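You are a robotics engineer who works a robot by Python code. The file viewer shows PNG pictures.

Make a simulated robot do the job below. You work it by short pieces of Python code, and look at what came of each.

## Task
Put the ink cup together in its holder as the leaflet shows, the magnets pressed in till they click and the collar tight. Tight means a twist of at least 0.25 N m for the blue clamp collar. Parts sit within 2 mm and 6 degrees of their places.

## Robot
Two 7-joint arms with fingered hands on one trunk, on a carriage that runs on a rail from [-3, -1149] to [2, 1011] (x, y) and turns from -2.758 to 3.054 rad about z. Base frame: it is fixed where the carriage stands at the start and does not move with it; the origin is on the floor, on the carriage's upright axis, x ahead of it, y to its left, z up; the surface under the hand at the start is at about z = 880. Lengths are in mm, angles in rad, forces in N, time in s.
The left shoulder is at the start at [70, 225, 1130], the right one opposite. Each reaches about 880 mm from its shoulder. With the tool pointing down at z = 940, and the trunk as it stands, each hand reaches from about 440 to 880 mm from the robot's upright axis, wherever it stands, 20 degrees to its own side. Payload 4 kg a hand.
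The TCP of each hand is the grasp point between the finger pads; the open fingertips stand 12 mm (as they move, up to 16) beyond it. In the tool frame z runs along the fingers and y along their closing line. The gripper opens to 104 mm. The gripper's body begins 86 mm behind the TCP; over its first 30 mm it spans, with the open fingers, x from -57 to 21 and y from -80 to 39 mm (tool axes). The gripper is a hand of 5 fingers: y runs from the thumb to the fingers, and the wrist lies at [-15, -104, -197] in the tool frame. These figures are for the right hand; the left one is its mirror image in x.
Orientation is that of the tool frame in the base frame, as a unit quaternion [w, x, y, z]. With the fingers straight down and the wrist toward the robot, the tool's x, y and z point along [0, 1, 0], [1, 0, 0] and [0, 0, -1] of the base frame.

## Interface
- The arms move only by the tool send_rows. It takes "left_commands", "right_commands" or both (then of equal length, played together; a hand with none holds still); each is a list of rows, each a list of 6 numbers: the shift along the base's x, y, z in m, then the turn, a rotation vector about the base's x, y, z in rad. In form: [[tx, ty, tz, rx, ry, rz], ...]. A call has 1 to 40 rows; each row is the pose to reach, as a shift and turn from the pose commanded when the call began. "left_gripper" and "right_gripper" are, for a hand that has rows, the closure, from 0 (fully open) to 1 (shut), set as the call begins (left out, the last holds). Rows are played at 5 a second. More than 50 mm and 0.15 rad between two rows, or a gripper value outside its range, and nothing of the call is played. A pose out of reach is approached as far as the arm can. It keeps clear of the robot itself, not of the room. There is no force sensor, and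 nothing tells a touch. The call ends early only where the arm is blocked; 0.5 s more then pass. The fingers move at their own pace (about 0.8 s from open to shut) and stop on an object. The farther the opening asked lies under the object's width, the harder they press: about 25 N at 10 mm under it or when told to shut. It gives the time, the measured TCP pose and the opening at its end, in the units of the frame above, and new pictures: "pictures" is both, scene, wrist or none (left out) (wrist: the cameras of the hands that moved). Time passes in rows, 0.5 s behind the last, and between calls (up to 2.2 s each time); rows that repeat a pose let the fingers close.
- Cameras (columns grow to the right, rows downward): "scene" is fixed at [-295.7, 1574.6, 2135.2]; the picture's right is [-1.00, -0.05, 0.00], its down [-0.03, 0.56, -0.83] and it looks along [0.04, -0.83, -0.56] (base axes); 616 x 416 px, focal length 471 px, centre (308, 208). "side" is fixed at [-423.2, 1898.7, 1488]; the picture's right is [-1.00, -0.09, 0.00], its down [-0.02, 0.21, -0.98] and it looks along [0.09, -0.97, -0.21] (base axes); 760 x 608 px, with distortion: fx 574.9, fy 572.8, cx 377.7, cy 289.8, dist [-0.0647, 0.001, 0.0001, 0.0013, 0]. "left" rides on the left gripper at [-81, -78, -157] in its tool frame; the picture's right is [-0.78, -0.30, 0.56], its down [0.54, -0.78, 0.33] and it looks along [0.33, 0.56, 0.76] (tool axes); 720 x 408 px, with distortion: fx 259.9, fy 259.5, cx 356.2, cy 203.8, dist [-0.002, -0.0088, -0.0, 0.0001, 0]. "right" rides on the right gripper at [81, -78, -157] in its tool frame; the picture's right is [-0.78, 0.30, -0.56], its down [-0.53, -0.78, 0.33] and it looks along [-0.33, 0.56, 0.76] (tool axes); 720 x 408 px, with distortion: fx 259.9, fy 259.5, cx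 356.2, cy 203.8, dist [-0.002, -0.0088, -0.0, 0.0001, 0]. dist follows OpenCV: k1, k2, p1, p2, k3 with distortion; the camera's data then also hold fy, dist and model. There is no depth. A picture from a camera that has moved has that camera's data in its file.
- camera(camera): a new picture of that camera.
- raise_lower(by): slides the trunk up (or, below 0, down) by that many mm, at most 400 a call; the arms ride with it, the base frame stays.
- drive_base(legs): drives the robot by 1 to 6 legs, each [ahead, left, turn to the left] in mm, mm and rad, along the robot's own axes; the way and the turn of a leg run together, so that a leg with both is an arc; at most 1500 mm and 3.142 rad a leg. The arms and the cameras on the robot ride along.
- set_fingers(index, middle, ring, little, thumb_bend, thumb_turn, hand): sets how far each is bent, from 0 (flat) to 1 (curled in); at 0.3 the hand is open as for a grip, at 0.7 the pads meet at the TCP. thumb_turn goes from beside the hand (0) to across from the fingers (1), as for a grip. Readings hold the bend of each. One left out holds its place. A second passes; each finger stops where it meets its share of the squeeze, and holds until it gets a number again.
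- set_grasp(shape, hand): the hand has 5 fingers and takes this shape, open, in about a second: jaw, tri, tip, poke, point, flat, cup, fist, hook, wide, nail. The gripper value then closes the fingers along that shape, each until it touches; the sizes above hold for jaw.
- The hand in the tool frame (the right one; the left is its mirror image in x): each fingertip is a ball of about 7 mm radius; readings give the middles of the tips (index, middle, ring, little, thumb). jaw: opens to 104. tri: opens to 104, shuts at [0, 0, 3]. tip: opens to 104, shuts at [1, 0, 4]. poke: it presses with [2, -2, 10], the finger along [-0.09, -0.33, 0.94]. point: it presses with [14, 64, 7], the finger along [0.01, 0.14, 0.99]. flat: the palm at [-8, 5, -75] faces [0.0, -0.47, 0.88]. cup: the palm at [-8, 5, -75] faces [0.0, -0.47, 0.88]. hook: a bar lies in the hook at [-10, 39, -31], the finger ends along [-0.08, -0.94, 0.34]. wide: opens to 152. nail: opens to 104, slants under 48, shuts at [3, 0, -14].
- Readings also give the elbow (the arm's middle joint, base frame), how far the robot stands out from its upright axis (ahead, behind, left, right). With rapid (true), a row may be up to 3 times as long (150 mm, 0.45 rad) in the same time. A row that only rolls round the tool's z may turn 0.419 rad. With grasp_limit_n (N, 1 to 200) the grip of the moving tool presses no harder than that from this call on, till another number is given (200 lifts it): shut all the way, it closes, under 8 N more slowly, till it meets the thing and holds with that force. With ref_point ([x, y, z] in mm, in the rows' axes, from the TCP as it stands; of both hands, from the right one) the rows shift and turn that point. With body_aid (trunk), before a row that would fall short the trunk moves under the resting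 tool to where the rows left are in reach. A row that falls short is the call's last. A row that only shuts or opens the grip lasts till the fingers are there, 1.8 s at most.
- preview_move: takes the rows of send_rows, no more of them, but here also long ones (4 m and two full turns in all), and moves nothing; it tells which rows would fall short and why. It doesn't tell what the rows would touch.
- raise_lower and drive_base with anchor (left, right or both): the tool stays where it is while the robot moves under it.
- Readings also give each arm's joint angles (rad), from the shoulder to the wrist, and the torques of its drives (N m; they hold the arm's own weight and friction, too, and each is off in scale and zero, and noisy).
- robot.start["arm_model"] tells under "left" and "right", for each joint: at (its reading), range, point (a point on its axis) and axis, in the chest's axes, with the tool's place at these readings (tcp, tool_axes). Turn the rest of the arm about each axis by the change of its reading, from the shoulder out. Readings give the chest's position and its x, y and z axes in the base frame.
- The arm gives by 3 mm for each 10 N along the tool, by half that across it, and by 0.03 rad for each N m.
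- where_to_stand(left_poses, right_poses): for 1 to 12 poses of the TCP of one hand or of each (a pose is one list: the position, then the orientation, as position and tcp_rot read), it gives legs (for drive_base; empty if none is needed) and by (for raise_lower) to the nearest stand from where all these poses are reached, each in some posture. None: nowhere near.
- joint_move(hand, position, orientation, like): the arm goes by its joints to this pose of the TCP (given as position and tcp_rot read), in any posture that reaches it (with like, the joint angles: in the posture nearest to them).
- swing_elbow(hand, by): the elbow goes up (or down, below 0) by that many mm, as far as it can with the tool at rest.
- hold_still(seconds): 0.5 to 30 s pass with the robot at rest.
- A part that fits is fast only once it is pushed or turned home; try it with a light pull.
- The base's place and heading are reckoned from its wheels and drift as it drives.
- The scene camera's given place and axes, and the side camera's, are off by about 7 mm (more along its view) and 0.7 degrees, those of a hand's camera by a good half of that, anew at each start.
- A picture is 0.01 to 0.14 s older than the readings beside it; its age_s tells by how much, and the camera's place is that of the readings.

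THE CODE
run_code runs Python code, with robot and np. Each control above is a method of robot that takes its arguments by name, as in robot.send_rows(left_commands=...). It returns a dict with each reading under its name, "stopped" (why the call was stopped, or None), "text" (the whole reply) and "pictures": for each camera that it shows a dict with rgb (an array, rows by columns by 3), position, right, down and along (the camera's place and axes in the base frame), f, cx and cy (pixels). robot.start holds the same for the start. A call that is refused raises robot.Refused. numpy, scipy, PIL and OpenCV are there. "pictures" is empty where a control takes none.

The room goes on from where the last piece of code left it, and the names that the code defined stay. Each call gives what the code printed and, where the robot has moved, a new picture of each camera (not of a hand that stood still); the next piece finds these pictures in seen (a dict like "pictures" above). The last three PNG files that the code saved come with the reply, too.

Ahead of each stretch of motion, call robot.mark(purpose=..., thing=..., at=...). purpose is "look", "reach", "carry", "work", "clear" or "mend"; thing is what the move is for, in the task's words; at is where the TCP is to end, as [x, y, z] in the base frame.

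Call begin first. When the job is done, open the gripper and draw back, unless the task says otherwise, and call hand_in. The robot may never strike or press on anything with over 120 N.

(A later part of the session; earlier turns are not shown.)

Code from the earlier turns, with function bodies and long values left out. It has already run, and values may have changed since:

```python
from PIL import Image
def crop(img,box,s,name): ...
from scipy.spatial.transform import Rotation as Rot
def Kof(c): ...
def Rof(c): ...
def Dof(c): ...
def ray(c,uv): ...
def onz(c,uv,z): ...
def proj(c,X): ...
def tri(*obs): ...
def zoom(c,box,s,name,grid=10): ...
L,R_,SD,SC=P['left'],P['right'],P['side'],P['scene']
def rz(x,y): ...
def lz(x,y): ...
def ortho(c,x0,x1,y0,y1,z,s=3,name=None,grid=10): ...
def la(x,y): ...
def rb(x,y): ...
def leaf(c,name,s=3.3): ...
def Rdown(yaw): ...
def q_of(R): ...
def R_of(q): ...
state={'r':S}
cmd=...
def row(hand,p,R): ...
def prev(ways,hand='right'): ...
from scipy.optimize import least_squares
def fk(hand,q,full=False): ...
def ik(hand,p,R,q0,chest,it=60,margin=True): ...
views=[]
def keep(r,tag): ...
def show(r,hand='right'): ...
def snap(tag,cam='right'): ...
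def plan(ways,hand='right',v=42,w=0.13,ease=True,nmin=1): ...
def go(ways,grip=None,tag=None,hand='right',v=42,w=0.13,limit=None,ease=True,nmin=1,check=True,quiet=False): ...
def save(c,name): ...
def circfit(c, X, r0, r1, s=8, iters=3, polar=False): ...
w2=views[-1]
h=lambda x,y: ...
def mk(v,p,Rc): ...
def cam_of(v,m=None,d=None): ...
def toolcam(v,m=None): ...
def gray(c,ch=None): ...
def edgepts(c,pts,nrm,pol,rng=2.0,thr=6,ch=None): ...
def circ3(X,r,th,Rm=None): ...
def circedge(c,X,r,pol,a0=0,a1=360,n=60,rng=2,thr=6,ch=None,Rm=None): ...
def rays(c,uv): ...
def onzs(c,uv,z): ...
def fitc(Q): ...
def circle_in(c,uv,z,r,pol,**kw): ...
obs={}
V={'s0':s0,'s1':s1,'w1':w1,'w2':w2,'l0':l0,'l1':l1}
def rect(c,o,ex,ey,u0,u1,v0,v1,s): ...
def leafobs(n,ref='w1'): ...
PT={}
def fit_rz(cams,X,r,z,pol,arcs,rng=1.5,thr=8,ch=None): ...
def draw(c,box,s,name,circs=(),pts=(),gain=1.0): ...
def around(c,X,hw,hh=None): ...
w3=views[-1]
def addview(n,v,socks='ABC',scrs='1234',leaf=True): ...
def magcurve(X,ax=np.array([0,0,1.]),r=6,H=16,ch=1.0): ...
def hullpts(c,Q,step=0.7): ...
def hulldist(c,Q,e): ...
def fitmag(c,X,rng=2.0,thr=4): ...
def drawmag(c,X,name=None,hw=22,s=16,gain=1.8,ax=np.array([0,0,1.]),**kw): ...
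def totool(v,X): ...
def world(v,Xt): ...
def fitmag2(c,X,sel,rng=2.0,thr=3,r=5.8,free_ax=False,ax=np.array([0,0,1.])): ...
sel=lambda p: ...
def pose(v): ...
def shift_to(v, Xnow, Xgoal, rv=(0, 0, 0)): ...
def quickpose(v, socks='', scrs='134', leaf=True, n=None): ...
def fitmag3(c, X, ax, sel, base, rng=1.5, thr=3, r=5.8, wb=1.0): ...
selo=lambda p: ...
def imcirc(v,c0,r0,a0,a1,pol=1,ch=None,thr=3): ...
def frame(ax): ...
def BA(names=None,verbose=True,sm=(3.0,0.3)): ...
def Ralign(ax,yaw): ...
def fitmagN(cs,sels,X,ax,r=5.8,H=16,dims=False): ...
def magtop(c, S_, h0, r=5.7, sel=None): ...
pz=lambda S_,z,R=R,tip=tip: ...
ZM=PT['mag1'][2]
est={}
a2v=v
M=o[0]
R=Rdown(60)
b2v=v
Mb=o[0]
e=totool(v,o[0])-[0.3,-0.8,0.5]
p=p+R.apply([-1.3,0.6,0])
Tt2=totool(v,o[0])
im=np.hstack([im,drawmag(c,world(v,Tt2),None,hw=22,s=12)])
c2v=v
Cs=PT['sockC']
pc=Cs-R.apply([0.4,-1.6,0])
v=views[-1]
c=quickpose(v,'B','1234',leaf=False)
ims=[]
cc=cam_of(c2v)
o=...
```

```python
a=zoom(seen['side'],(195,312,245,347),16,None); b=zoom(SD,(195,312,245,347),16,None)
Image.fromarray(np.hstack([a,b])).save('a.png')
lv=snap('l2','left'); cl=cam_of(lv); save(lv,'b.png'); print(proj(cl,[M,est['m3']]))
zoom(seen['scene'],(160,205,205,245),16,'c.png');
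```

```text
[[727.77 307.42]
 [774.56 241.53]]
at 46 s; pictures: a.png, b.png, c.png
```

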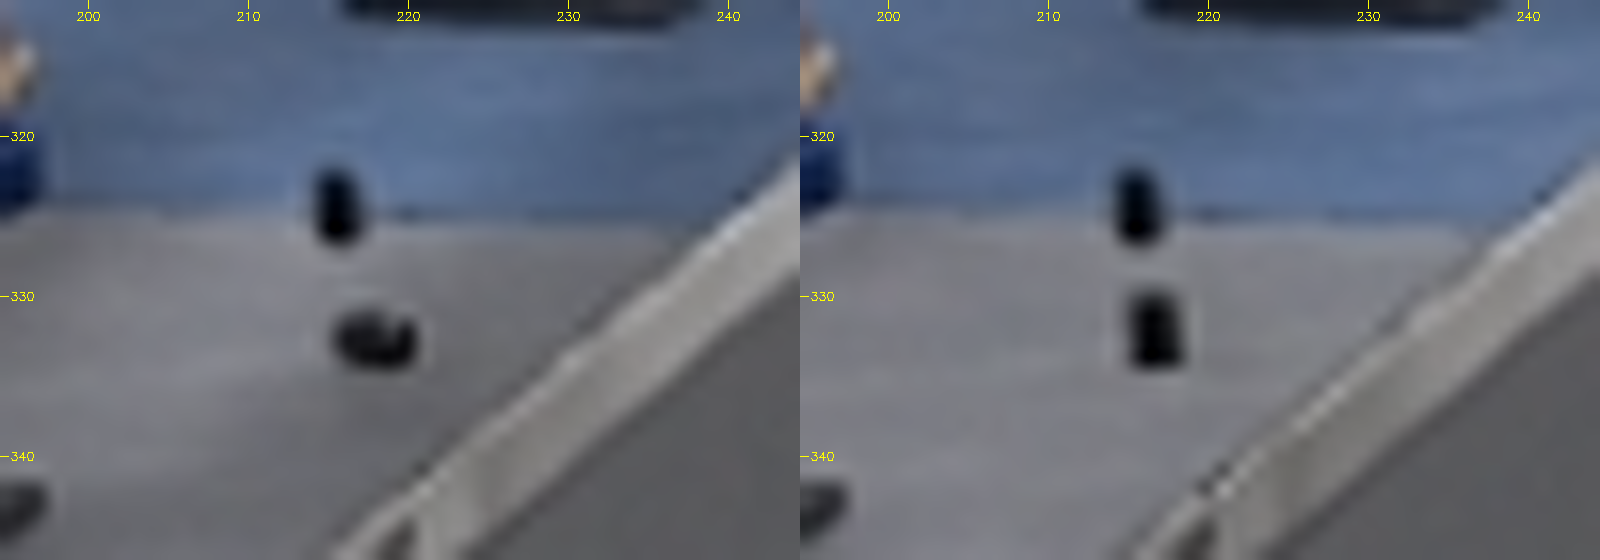

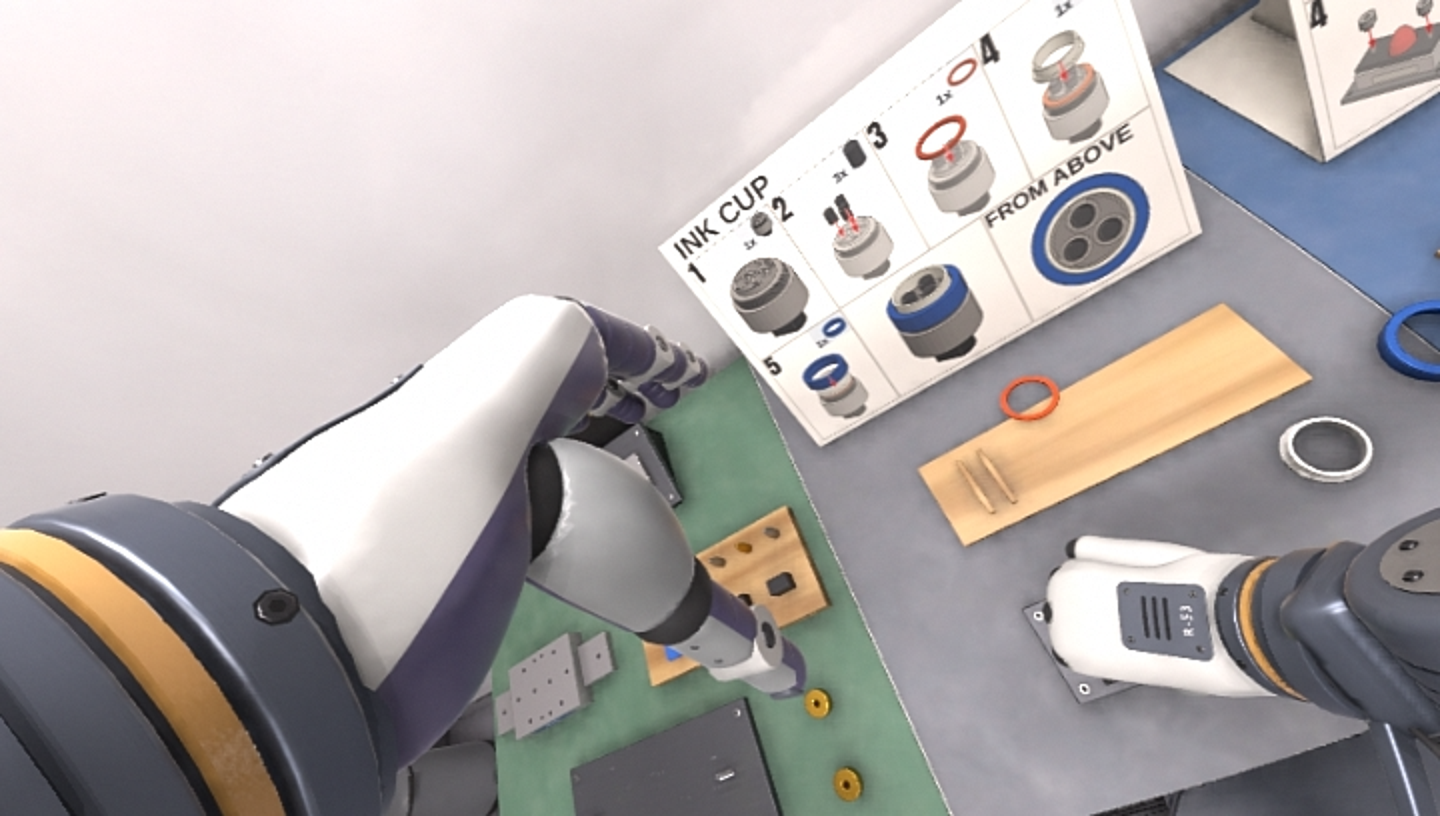

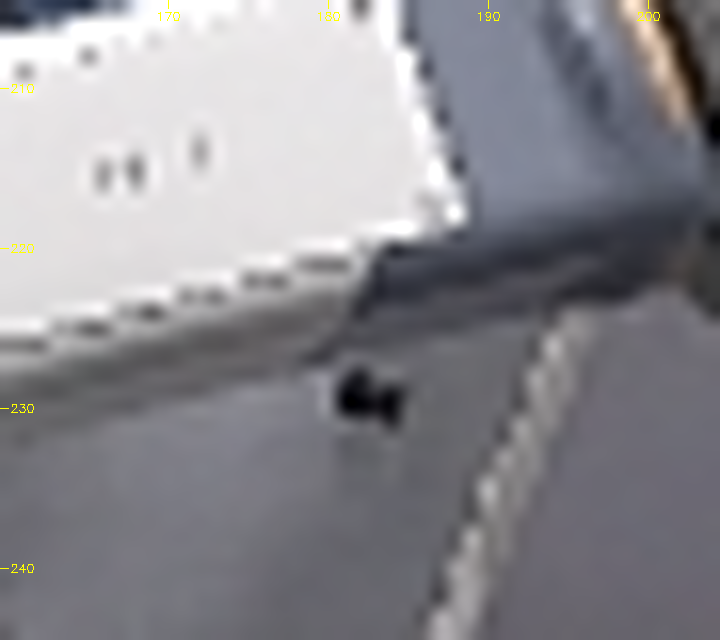

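```python
def Rlean(yaw,lean):   # lean>0: the hand's body leans toward the tool's +x
    return Rdown(yaw)*Rot.from_euler('y',-lean,degrees=True)
print(Rlean(0,30).apply([0,0,-1]))
qn=state['r']['right_joint angles']; ch=np.array([0,0,1240.])
Ml=np.array([345,-74,892.])
print('pick')
for yaw in (62,-118):
    s=''
    for lean in (-40,-30,-20,-10,0,10,20,30,45):
        q,e,m_,j,el=ik('right',Ml,Rlean(yaw,lean),qn,ch,it=120); s+=f' {lean}:'+(f'{m_:.2f}j{j}' if e<2 else '  --  ')
    print(yaw,s)
print('insert')
for yaw in (-90,-60,-30,30,45,60,75,90):
    s=''
    for lean in (-90,-75,-60,-45,45,55,65,75,90):
        q,e,m_,j,el=ik('right',[410,100,970],Rlean(yaw,lean),qn,ch,it=120); s+=f' {lean}:'+(f'{m_:.2f}j{j}({el[2]:.0f})' if e<2 else '  --  ')
    print(yaw,s)
```

```text
[0.   0.5  0.87]
pick
62  -40:  --   -30:  --   -20:0.10j7 -10:0.24j4 0:0.15j4 10:0.08j4 20:  --   30:  --   45:  --  
-118  -40:0.19j2 -30:0.28j6 -20:0.34j6 -10:0.38j6 0:0.41j6 10:0.41j6 20:0.40j6 30:0.37j6 45:0.30j6
insert
-90  -90:  --   -75:  --   -60:  --   -45:  --   45:  --   55:  --   65:  --   75:  --   90:  --  
-60  -90:  --   -75:  --   -60:0.00j2(1258) -45:0.07j2(1283) 45:  --   55:  --   65:  --   75:  --   90:  --  
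-30  -90:0.12j2(954) -75:  --   -60:0.01j5(1294) -45:0.23j5(1286) 45:  --   55:  --   65:  --   75:  --   90:  --  
30  -90:0.10j7(913) -75:0.33j7(976) -60:0.56j4(1085) -45:0.48j4(1081) 45:0.05j2(1278) 55:  --   65:  --   75:  --   90:  --  
45  -90:0.03j7(922) -75:0.10j7(946) -60:0.23j7(1009) -45:0.50j7(1122) 45:0.14j2(1280) 55:0.04j2(1268) 65:  --   75:  --   90:  --  
60  -90:  --   -75:  --   -60:  --   -45:0.06j7(1041) 45:0.24j2(1287) 55:0.13j2(1280) 65:0.03j2(1266) 75:  --   90:  --  
75  -90:  --   -75:  --   -60:  --   -45:  --   45:0.11j5(1289) 55:0.06j5(1305) 65:0.02j5(1299) 75:  --   90:  --  
90  -90:  --   -75:  --   -60:  --   -45:  --   45:  --   55:  --   65:  --   75:  --   90:  --
at 46 s; pictures: none, as the robot has not moved
```

```python
M3=fitmag(cam_of(a2v),est['m3'],rng=3)[0]; print(M3,fitmag(cam_of(b2v),est['m3'],rng=3)[0],est['m3'])
M3=(M3+est['m3'])/2
robot.mark(purpose='reach',thing='third magnet',at=[M3[0],M3[1],896])
for yaw in (45,52,60): print(yaw,prev([([408,95,995],58),([400,-60,990],yaw),([M3[0],M3[1],930],yaw),([M3[0],M3[1],896],yaw),([M3[0],M3[1],960],yaw),([409,108,990],60)])['text'][:150])
```

```text
[ 391.35 -177.86  896.71] [ 391.68 -177.3   896.71] [ 391.64 -177.23  896.71]
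45 every row is in reach
right fingertips at the last pose, as now bent (base frame): [[408.0, 111.0, 987.0], [413.0, 100.0, 1038.0], [426.0, 89.0, 1046.
52 every row is in reach
right fingertips at the last pose, as now bent (base frame): [[408.0, 111.0, 987.0], [413.0, 100.0, 1038.0], [426.0, 89.0, 1046.
60 every row is in reach
right fingertips at the last pose, as now bent (base frame): [[408.0, 111.0, 987.0], [413.0, 100.0, 1038.0], [426.0, 89.0, 1046.
at 47 s; pictures: scene, side
```

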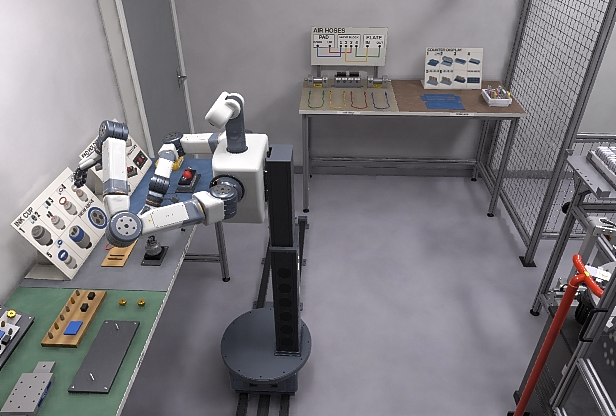

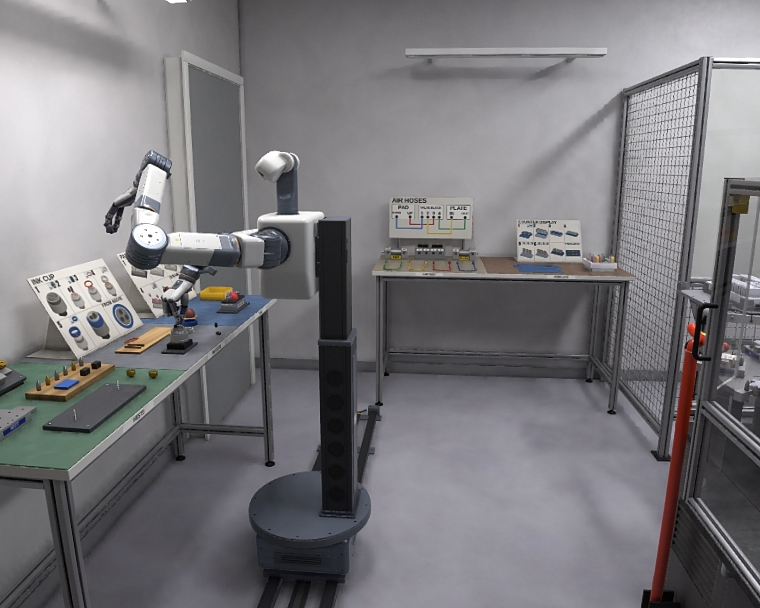

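```python
R=Rdown(52); p=M3-R.apply([0.3,-0.8,0])
r=go([([409,100,994],60),([402,20,995],56),([p[0]+1,p[1]+14,950],52),([p[0],p[1],916],52)],grip=0.75,tag='a3'); v=views[-1]; a3v=v; c=cam_of(v)
o=fitmag(c,M3,rng=2.5); print(o,totool(v,o[0])); im=drawmag(c,o[0],None,hw=30,s=13)
Image.fromarray(np.hstack([im,draw(c,around(c,[345,-74,886],30),13,None,gain=1.8)])).save('a.png')
```

```text
t 51.1 stopped None | pos [ 390.6 -177.4  914.9] err [-1.63 -0.3  -1.1 ] rot err deg [-0.18  0.18 -0.17] w 27.4
  tips [[0.0, 19.7, 3.9], [-7.9, -3.9, -46.8], [-23.5, -7.2, -54.8], [-36.2, -7.6, -62.4], [0.2, -20.8, 2.9]] bend [0.6, 0.93, 0.95, 0.96, 0.6, 1.0]
  q [1.251, 1.241, -1.712, 2.318, -2.168, 0.707, -2.798] tau [10.73, 0.91, 6.88, 3.17, -0.15, -1.0, 0.08] chest [-0.9, 0.2, 1242.5]
(array([ 390.52, -176.77,  896.71]), np.float64(-0.23), np.float64(0.23), 91, 91) [ 0.45  0.53 18.19]
at 51 s; pictures: scene, right, side, a.png
```

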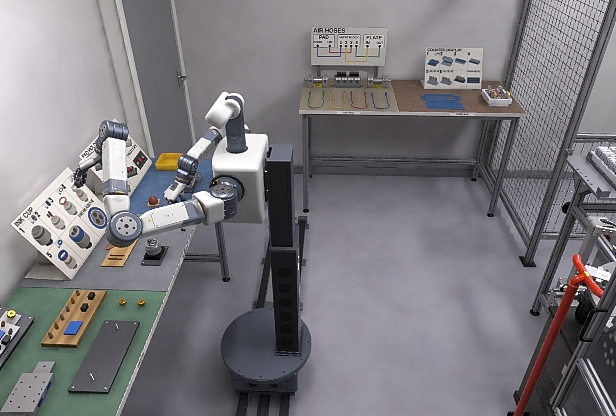

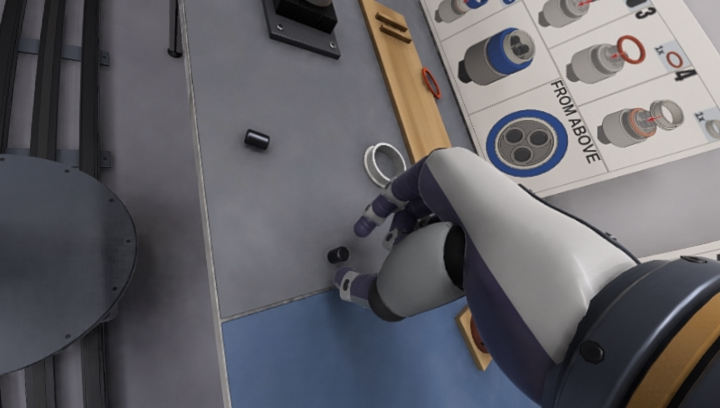

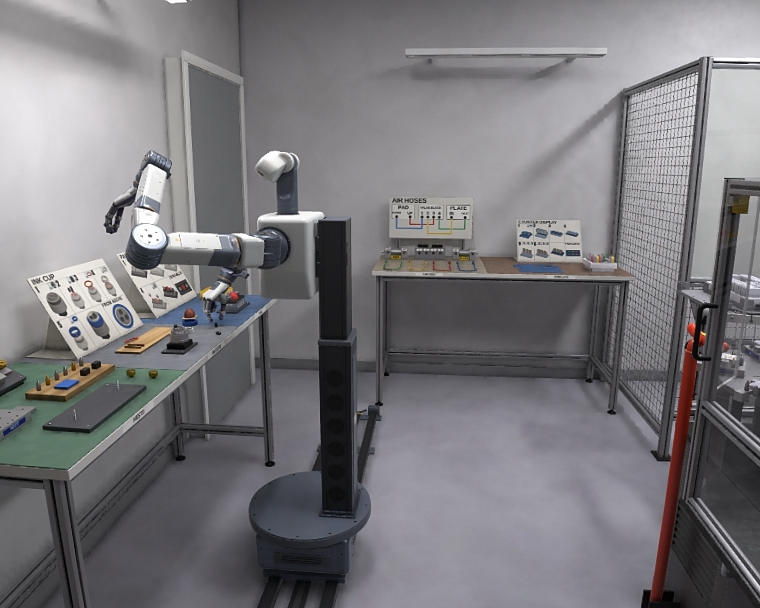

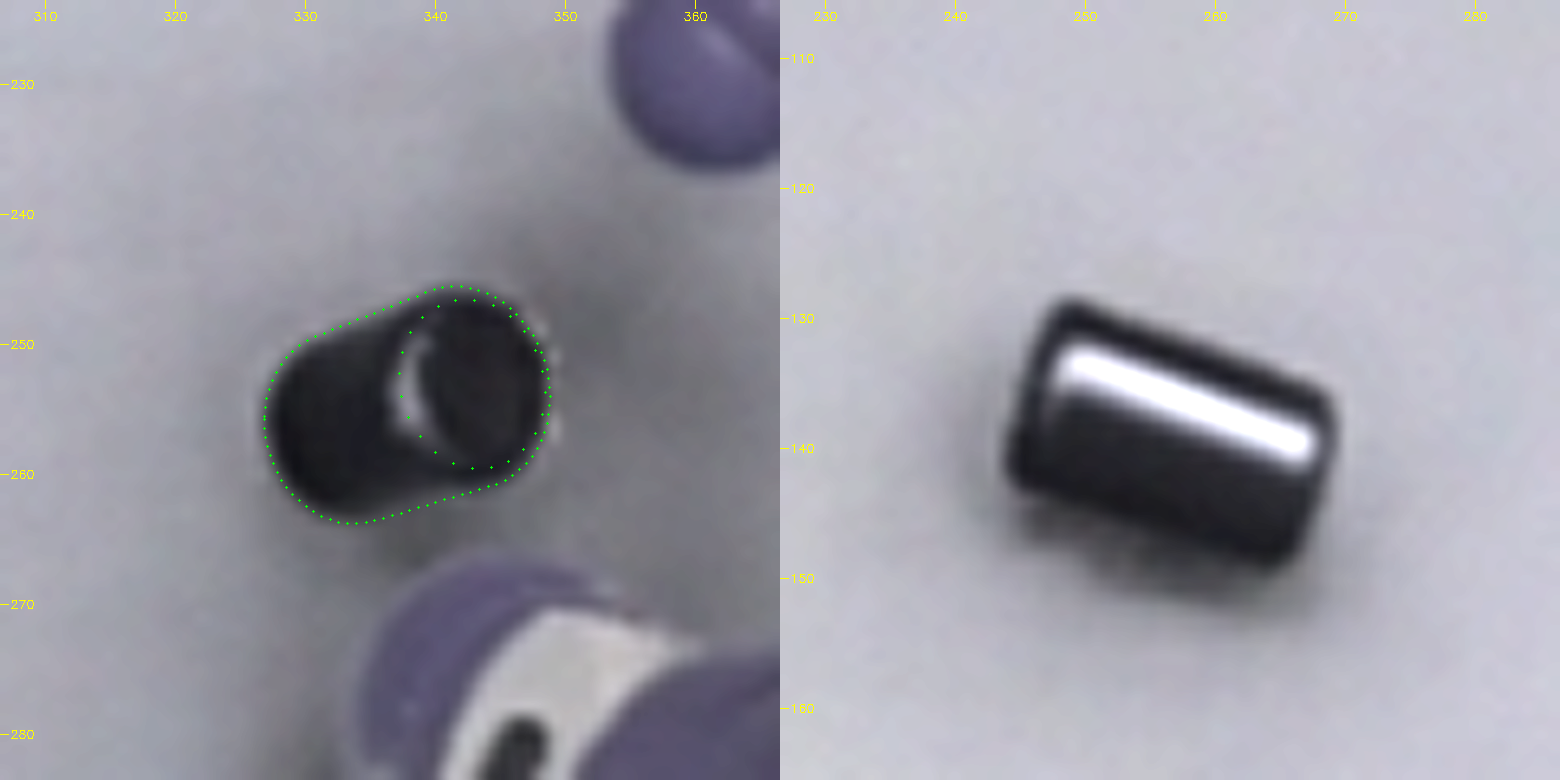

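```python
def fitlying(cs,X,az,zc,r=6,H=17,free=True,sels=None,freez=False):
    x=np.r_[X[:2],az,r,H,1.0,zc]
    def Q(x):
        a=np.array([np.cos(x[2]),np.sin(x[2]),0]); return magcurve(np.r_[x[:2],x[6]]+a*x[4]/2,a,r=x[3],H=x[4],ch=x[5])
    for it in range(6):
        E=[]
        for i,c in enumerate(cs):
            p,n=hullpts(c,Q(x),0.5); k=np.ones(len(p),bool) if sels is None else sels[i](p); E.append(edgepts(c,p[k],n[k],1,3 if it<2 else 1.2,8))
        w=0.01 if free else 100
        o=least_squares(lambda x:np.concatenate([hulldist(c,Q(x),e) for c,e in zip(cs,E)]+[[(x[3]-r)*w,(x[4]-H)*w,(x[5]-1)*(1 if free else 100),(x[6]-zc)*(0.01 if freez else 100)]]),x,loss='soft_l1',f_scale=0.2); x=o.x
    return x,np.median(np.abs(o.fun)).round(2)
X0=onz(c,(256.5,139),886.5); o=fitlying([c],X0,np.radians(-30),886.5); print(X0,o,np.degrees(o[0][2])); ML=o[0]
# upright magnets: height from the foot's outline
for vv,X in((w2,PT['mag1']),(w3,PT['mag1']),(a2v,M),(a3v,M3)):
    cc=cam_of(vv); X=fitmag(cc,X)[0]; x=np.r_[X[:2],5.8,16]
    for it in range(4):
        p_,n=hullpts(cc,magcurve(np.r_[x[:2],ZM],r=x[2],H=x[3]),0.5); e=edgepts(cc,p_,n,1,1.5,4)
        x=least_squares(lambda x:hulldist(cc,magcurve(np.r_[x[:2],ZM],r=x[2],H=x[3]),e),x,loss='soft_l1',f_scale=0.2).x
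    print(vv['tag'],x)
```

```text
[343.83 -76.45 886.5 ] (array([343.98, -76.63,  -0.32,   5.76,  16.62,   0.99, 886.5 ]), np.float64(0.07)) -18.28271560853702
w2 [480.62  45.28   5.84  15.99]
w3 [481.4   45.52   5.48  17.33]
a2 [349.41 -77.39   5.66  16.85]
a3 [ 390.7  -176.71    5.69   16.78]
at 51 s; pictures: none, as the robot has not moved
```

```python
magcurve.__defaults__=(np.array([0,0,1.]),5.8,16.7,1.0); ZM=896.85
robot.mark(purpose='reach',thing='third magnet',at=[391,-176,896])
p=cmd['right'][0]+R.apply([0,1.2,0]); p[2]=895.4
r=go([(p,R)],v=9,tag='b3'); v=views[-1]; c=cam_of(v); o=fitmag(c,np.r_[M3[:2],ZM]); Tt3=totool(v,o[0]); print(o,'tool',Tt3); b3v=v
im=drawmag(c,o[0],None,hw=25,s=16)
e=Tt3-[0.4,-0.8,-1.0]
if abs(e[0])<1.1 and abs(e[1])<1.6 and -1.3<e[2]<0.7:
    r=go([(p,R)],grip=1.0,limit=10,tag='c3'); v=views[-1]; c3v=v; c=cam_of(v); im=np.hstack([im,drawmag(c,world(v,Tt3),None,hw=25,s=16)])
Image.fromarray(im).save('a.png')
```

```text
t 52.1 stopped None | pos [ 392.3 -176.2  895.5] err [-0.66 -0.05  0.1 ] rot err deg [-0.22  0.07 -0.17] w 27.4
  tips [[0.0, 19.7, 3.9], [-7.9, -3.9, -46.8], [-23.5, -7.2, -54.8], [-36.2, -7.6, -62.4], [0.2, -20.8, 2.9]] bend [0.6, 0.93, 0.95, 0.96, 0.6, 1.0]
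  q [1.204, 1.218, -1.724, 2.286, -2.232, 0.675, -2.773] tau [9.89, 2.1, 6.46, 3.06, -0.19, -1.19, -0.01] chest [-0.9, 0.0, 1242.5]
(array([ 391.65, -176.95,  896.85]), np.float64(-0.21), np.float64(0.22), 99, 99) tool [ 0.04 -1.   -1.35]
t 53.8 stopped None | pos [ 392.3 -176.4  895.6] err [-0.66 -0.25  0.2 ] rot err deg [-0.33  0.11 -0.17] w 8.2
  tips [[0.9, 10.9, 3.6], [-8.1, -4.1, -51.7], [-24.5, -6.4, -59.9], [-36.1, -6.7, -66.2], [0.3, -9.8, 3.4]] bend [0.66, 0.96, 0.98, 1.0, 0.68, 1.0]
  q [1.204, 1.218, -1.724, 2.286, -2.232, 0.675, -2.773] tau [10.03, 1.47, 6.62, 3.39, -0.09, -1.13, 0.0] chest [-0.9, 0.0, 1242.5]
at 54 s; pictures: scene, right, side, a.png
```

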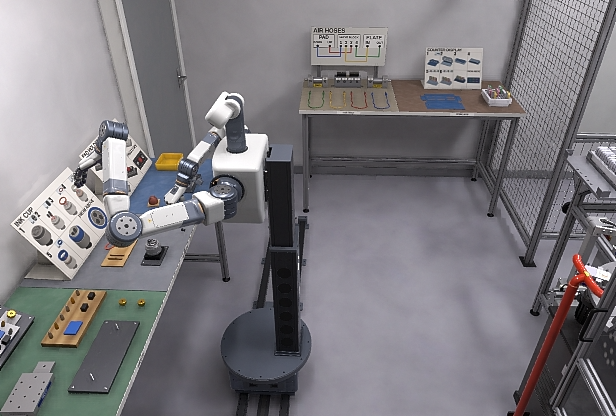

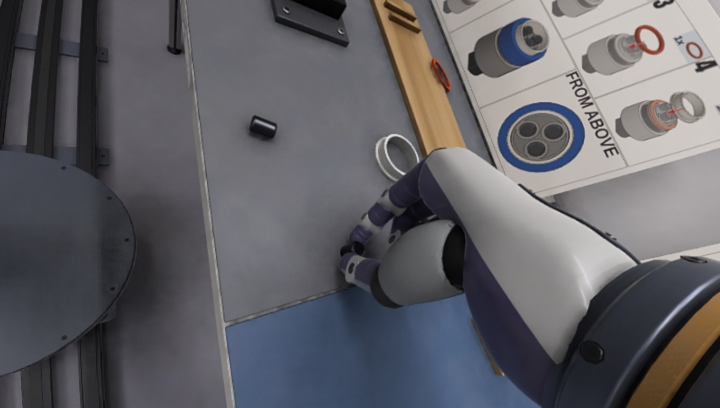

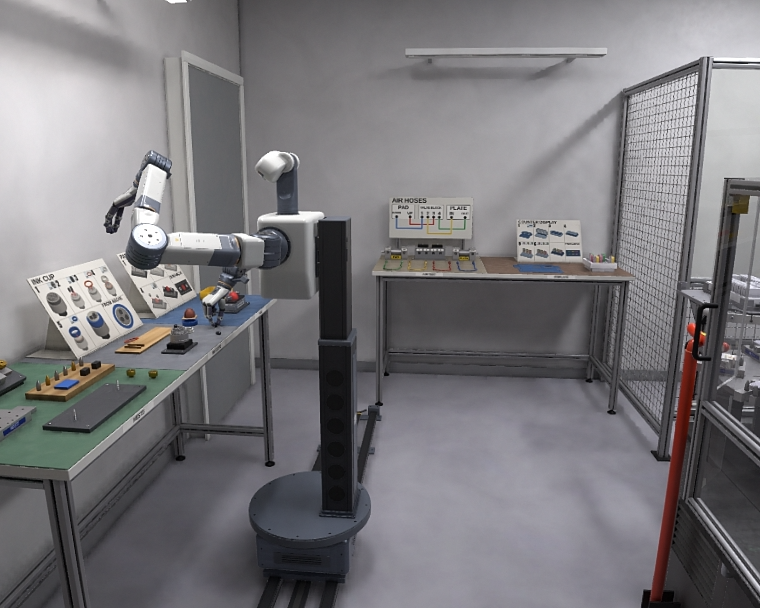

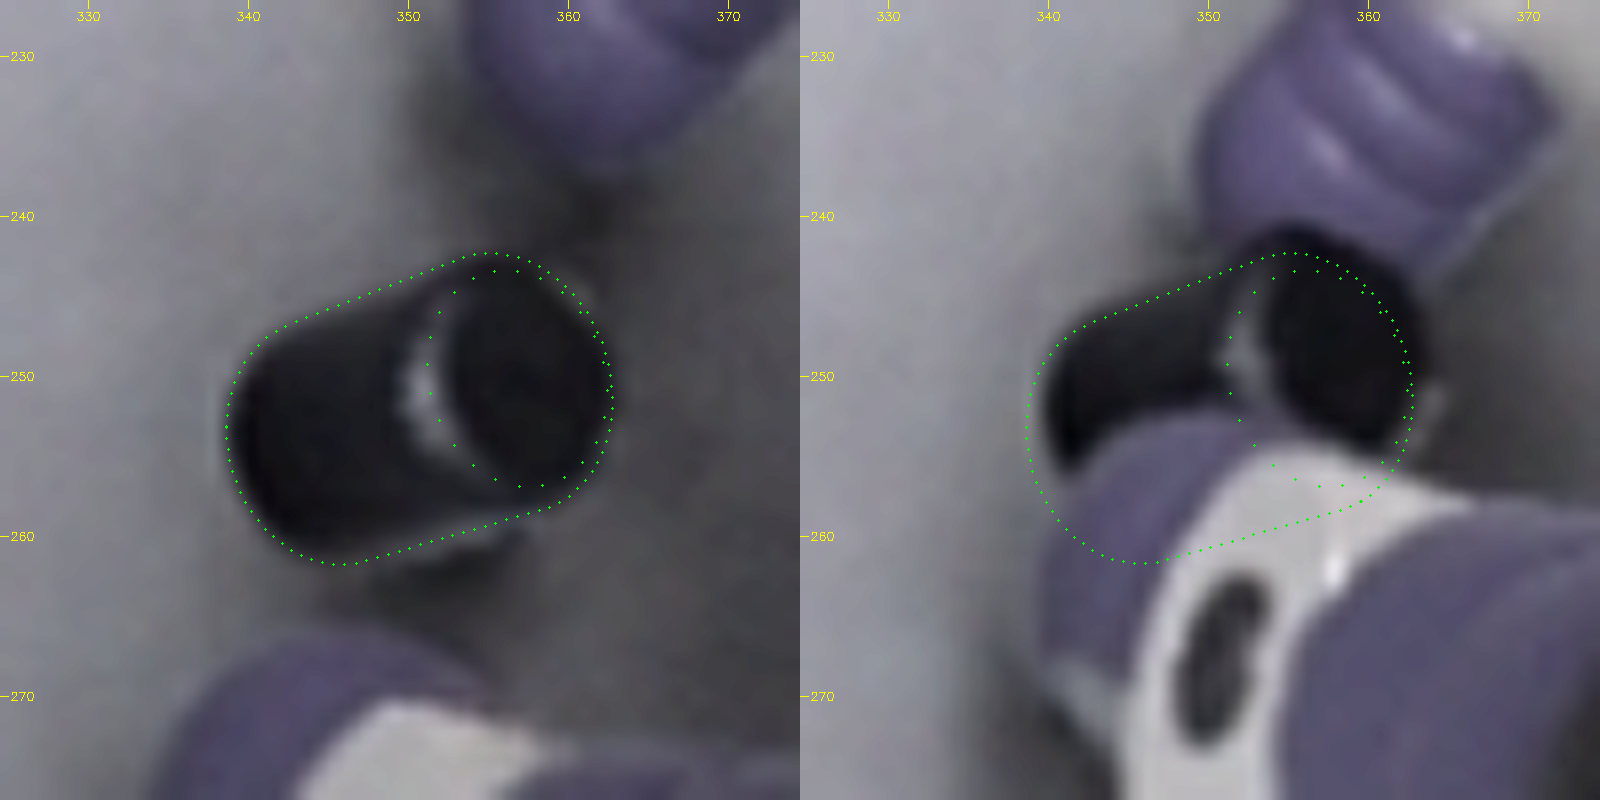

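```python
robot.mark(purpose='carry',thing='third magnet',at=[410,109,968])
sel=lambda p:((p[:,0]<349)&(p[:,1]<254.5))|((p[:,0]>360)&(p[:,1]>244)&(p[:,1]<253.5))
o=fitmag2(cam_of(c3v),world(c3v,[0.2,0.5,-1.35]),sel); Tt3=totool(c3v,o[0]); print(o[2:5],Tt3)
R=Rdown(56); pc=Cs-R.apply(Tt3)+[0.3,0.8,0]; pc[2]=Cs[2]+2.5+15.4
r=go([([p[0],p[1]+3,930],52),([400,-10,992],55),([pc[0]-1,pc[1]-10,995],56),([pc[0],pc[1],985],56),(pc,56)],tag='h4',v=36); v=views[-1]; h4=v
def cuppose(v,zs=None,arcs=None,verbose=True,extra=()):
    # refine a view's pose from the screws and the cup's circles
    CC=(PT['sockA']+PT['sockB']+PT['sockC'])/3; V[v['tag']]=v
    for it in range(3):
        c=cam_of(v); cp=c['position']; az=np.degrees(np.arctan2(cp[1]-CC[1],cp[0]-CC[0])); E=[]
        feats=[(CC+[0,0,dz],r_,pol,az-w,az+w) for dz,r_,pol,w in (zs or CUP)]+[(PT['scr'+k],3.55,-1,0,360) for k in '1234']+list(extra)
        for X,r_,pol,a0,a1 in feats:
            e=circedge(c,X,r_,pol,a0,a1,n=40,rng=2.0 if it==0 else 1.0,thr=12)
            if len(e)>=24: E.append((X,r_,e))
        def f(d):
            c=cam_of(v,None,d); c0=cam_of(v,np.zeros(6),d)
            return np.concatenate([(np.linalg.norm(onzs(c,e,X[2])[:,:2]-X[:2],axis=1)-r_)/0.3 for X,r_,e in E]+[d/[.55,.55,.55,.12,.12,.12],(c0['position']-v['position'])/1.0,np.degrees(Rot.from_matrix(Rof(c0).T@Rof(v)).as_rotvec())/0.2])
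        o=least_squares(f,v.get('d',np.zeros(6)),loss='cauchy',f_scale=1.5); v['d']=o.x
    if verbose: print('cuppose',v['tag'],pose(v)[0],'d',o.x,'n',[len(e) for _,_,e in E],'med',np.median(np.abs(o.fun)).round(2))
    return cam_of(v)
CC=(PT['sockA']+PT['sockB']+PT['sockC'])/3
cs=[cam_of(V[n]) for n in('w1','w2','w3','g1','h1','o1','p2','p5')]
CUP=[]
for nm,r_,dz,w in (('spigot',19.55,-0.5,50),('thread',25.4,-6.6,70),('body',29.9,-17.8,80)):
    o=fit_rz(cs,CC,r_,CC[2]+dz,-1,[(140,240)]); print(nm,o,o[1]-CC[2]); CUP.append((o[1]-CC[2],o[0],-1,w))
c=cuppose(h4)
ims=[]
for fa in (False,True):
    o=fitmag2(c,world(v,Tt3),sel,free_ax=fa,rng=1.2); bt=o[0]-o[1]/np.linalg.norm(o[1])*16.7
    print(o[:5],'tool top',totool(v,o[0]),'bottom-C',bt-Cs,totool(v,bt)); ims.append(drawmag(c,o[0],ax=o[1],s=16,hw=25,gain=2.2,circs=[(PT['sock'+k],6.4,(255,0,0)) for k in 'ABC']))
Image.fromarray(np.hstack(ims)).save('a.png')
```

```text
(np.float64(0.01), np.float64(0.12), 53) [-0.39  0.34 -1.35]
t 56.5 stopped None | pos [408.7 107.9 976.4] err [-0.76 -1.36  1.6 ] rot err deg [-0.19  0.18 -0.3 ] w 9.1
  tips [[0.9, 10.9, 3.6], [-7.9, -2.0, -59.2], [-25.2, -5.0, -64.1], [-36.7, -5.6, -70.1], [0.3, -9.8, 3.4]] bend [0.67, 1.0, 1.0, 1.0, 0.67, 1.0]
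  q [1.388, 0.295, -1.611, 2.025, -2.246, 1.117, -2.265] tau [16.59, -2.12, 9.05, 1.69, -0.53, -0.96, 0.05] chest [0.6, -1.6, 1241.6]
spigot (np.float64(19.71), np.float64(956.41), 0.09, 198) -0.4983413926833009
thread (np.float64(25.5), np.float64(950.58), 0.09, 199) -6.328341392683228
body (np.float64(29.82), np.float64(938.83), 0.08, 199) -18.078341392683228
cuppose h4 [409.15 107.88 975.69] d [ 0.45 -0.02 -0.71  0.04  0.07 -0.01] n [37, 39, 39, 40, 40, 40, 40] med 0.37
(array([409.94, 107.27, 977.04]), array([0., 0., 1.]), np.float64(-0.06), np.float64(0.18), 50) tool top [-1.   -0.07 -1.35] bottom-C [ 0.26 -1.25  3.44] [-1.04  0.01 15.35]
(array([409.73, 108.7 , 977.04]), array([-0.01,  0.11,  1.  ]), np.float64(-0.02), np.float64(0.13), 51) tool top [-0.02  1.   -1.35] bottom-C [ 0.29 -1.71  3.55] [-1.31 -0.36 15.24]
at 57 s; pictures: scene, right, side, a.png
```

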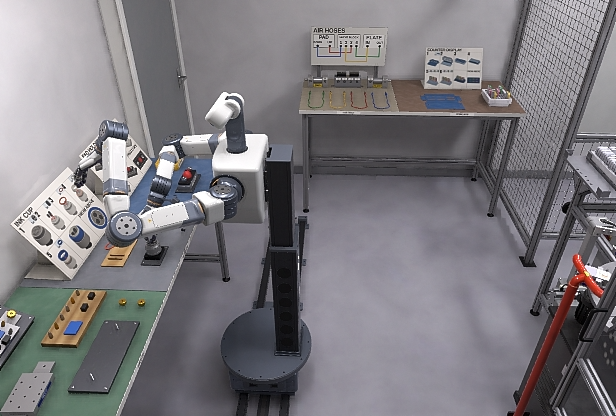

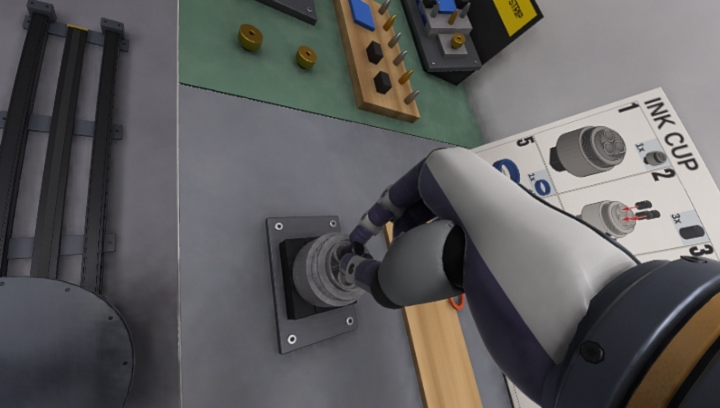

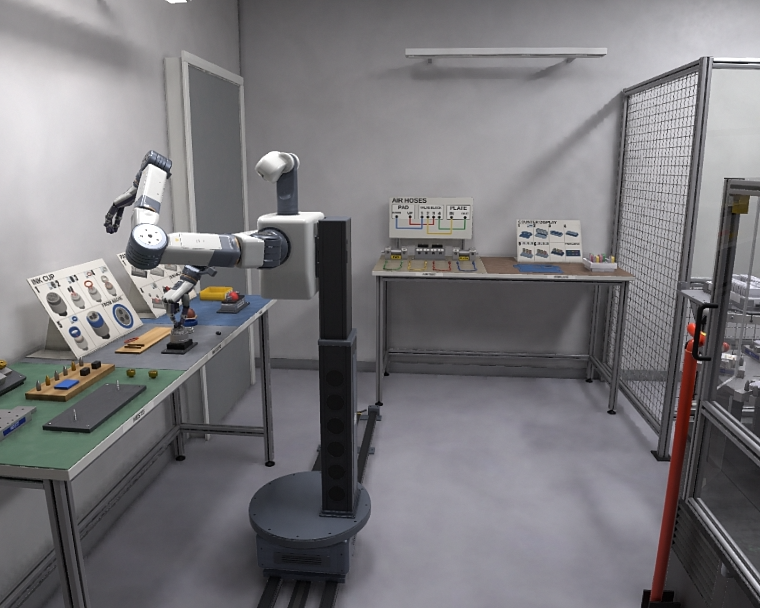

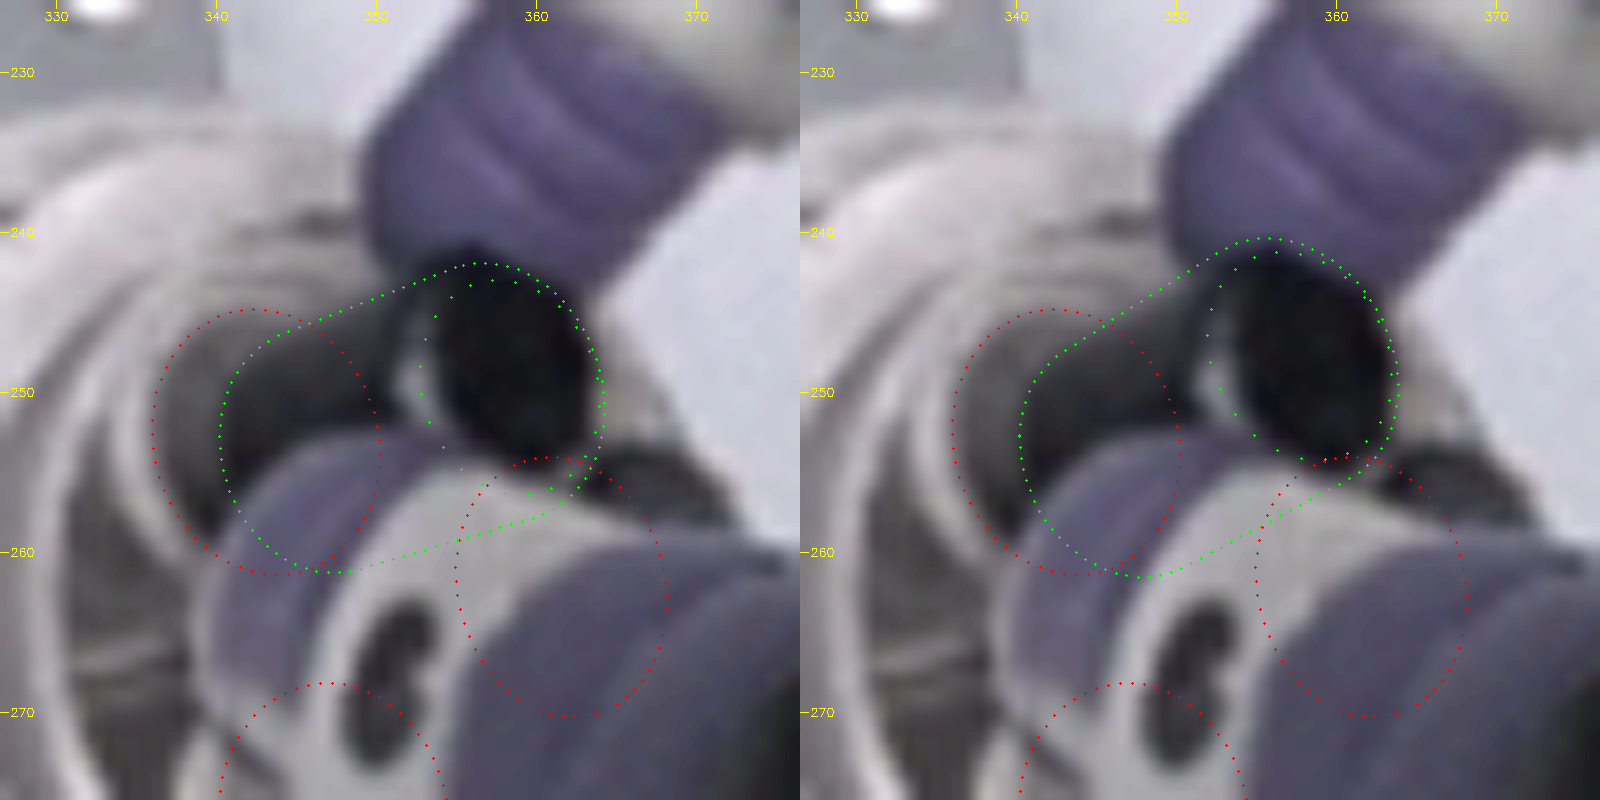

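```python
Bt3=np.array([-1.2,-0.3,15.3]); Tt3=np.array([-0.3,0.7,-1.35])
p,R=shift_to(h4,world(h4,Bt3),Cs+[0,0,-0.6],(0.07,0,0)); p=p+[0,-0.3,0]
r=go([(p+[0,0,2.5],R),(p,R)],v=3,tag='i3',ease=False); v=views[-1]; c=cuppose(v)
top=world(v,Tt3); ax=top-world(v,Bt3); ax/=np.linalg.norm(ax); print('top',top-Cs,'bottom',world(v,Bt3)-Cs)
drawmag(c,top,'a.png',s=18,hw=26,gain=2.0,ax=ax,circs=[(Cs,6.4,(255,0,0))]);
```

```text
t 57.4 stopped None | pos [408.7 107.7 970.9] err [-0.54 -1.78  0.16] rot err deg [-0.09 -0.12  0.03] w 9.1
  tips [[0.9, 10.9, 3.6], [-7.9, -2.0, -59.2], [-25.2, -5.0, -64.1], [-36.7, -5.6, -70.1], [0.3, -9.8, 3.4]] bend [0.67, 1.0, 1.0, 1.0, 0.67, 1.0]
  q [1.346, 0.34, -1.609, 2.049, -2.307, 1.045, -2.257] tau [17.06, -2.86, 8.71, 1.36, -0.44, -0.85, 0.03] chest [0.5, -0.5, 1241.5]
cuppose i3 [409.35 108.94 970.82] d [ 0.65  1.24 -0.08  0.08  0.19 -0.05] n [36, 39, 40, 40, 40, 40] med 0.41
top [ 0.32  0.73 15.29] bottom [ 0.48  0.57 -1.41]
at 57 s; pictures: scene, right, side, a.png
```

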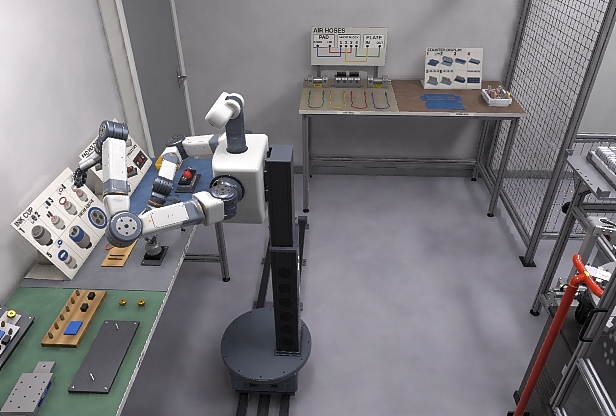

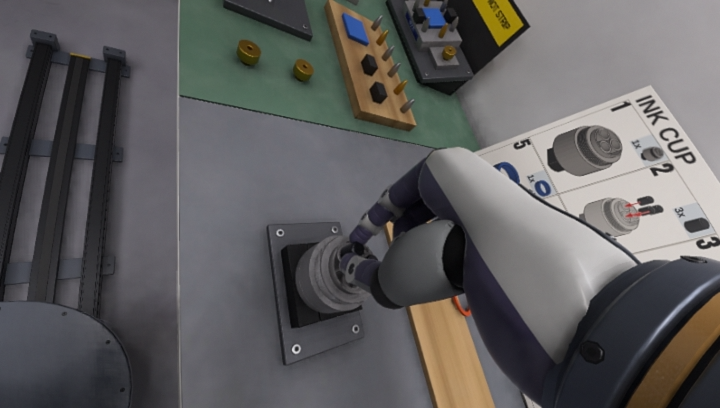

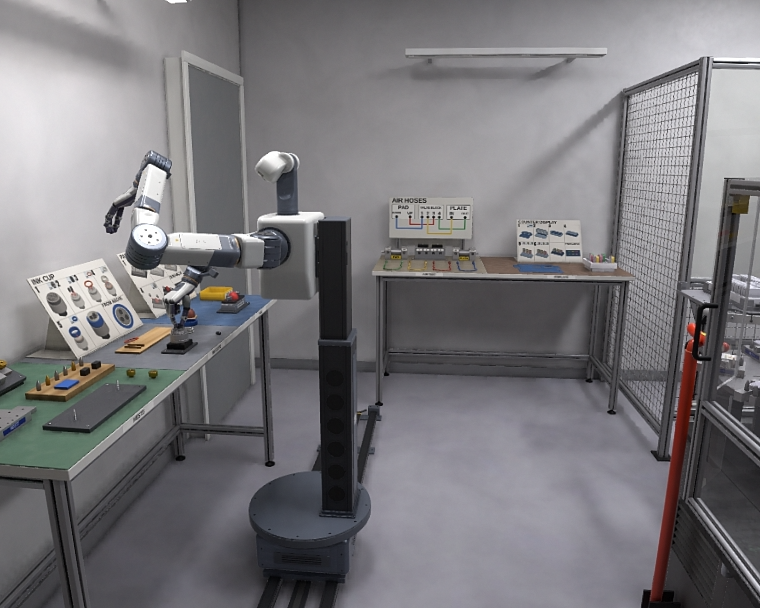

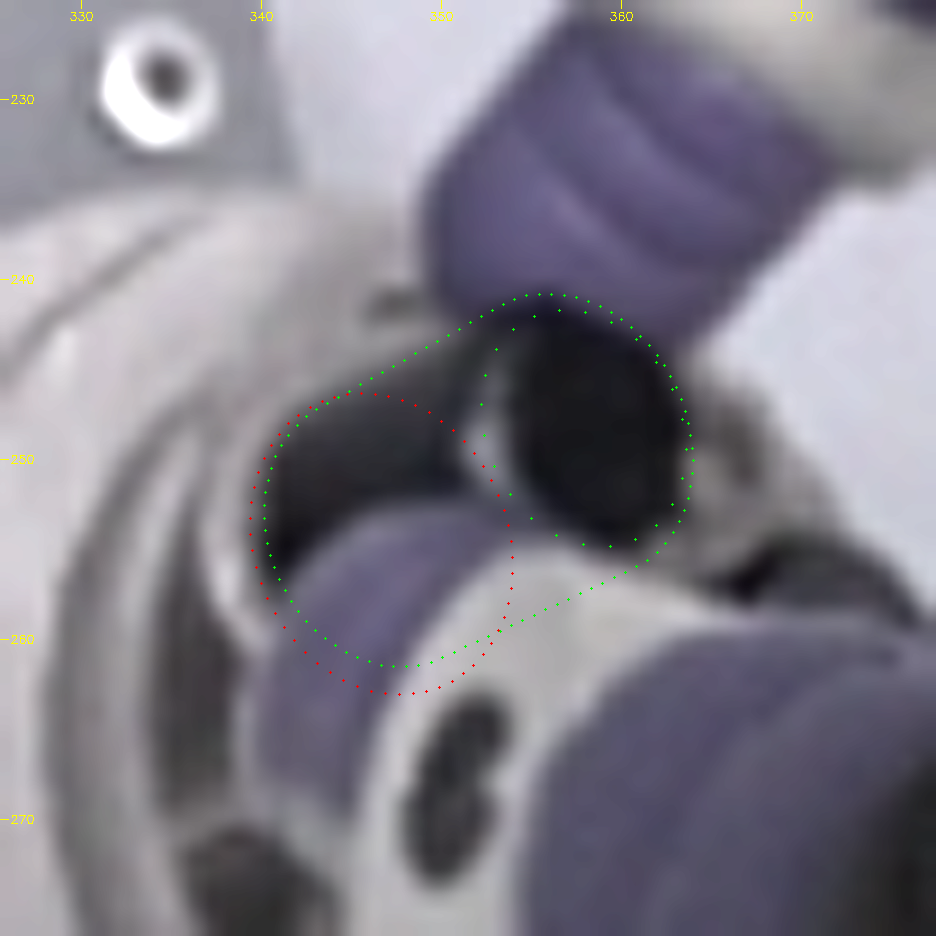

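```python
robot.mark(purpose='work',thing='third magnet',at=[409,108,967])
p,R=cmd['right']
r=go([(p+[-0.4,-0.6,-0.8],R),(p+[-0.4,-0.6,-4.2],R)],v=2.2,tag='i4',ease=False); v=views[-1]; c=cuppose(v)
top=world(v,Tt3); ax=top-world(v,Bt3); ax/=np.linalg.norm(ax); print('top',top-Cs,'bottom',world(v,Bt3)-Cs)
drawmag(c,top,'a.png',s=18,hw=26,gain=2.0,ax=ax,circs=[(Cs,6.4,(255,0,0))]);
```

```text
t 58.3 stopped None | pos [408.3 108.9 967.9] err [-0.54  0.02  1.36] rot err deg [-0.09 -0.12  0.03] w 9.4
  tips [[0.9, 10.9, 3.6], [-7.9, -2.0, -59.2], [-25.2, -5.0, -64.1], [-36.7, -5.6, -70.1], [-0.1, -10.1, 1.6]] bend [0.67, 1.0, 1.0, 1.0, 0.67, 1.0]
  q [1.339, 0.339, -1.614, 2.046, -2.318, 1.042, -2.255] tau [15.44, -2.1, 7.14, 2.11, -0.34, -0.8, 0.03] chest [-0.8, -1.4, 1241.9]
cuppose i4 [409.21 108.64 967.19] d [ 0.91 -0.26 -0.71  0.31  0.2   0.06] n [35, 40, 40, 40, 40, 40] med 0.56
top [ 0.17  0.44 11.66] bottom [ 0.34  0.34 -5.04]
at 58 s; pictures: scene, right, side, a.png
```

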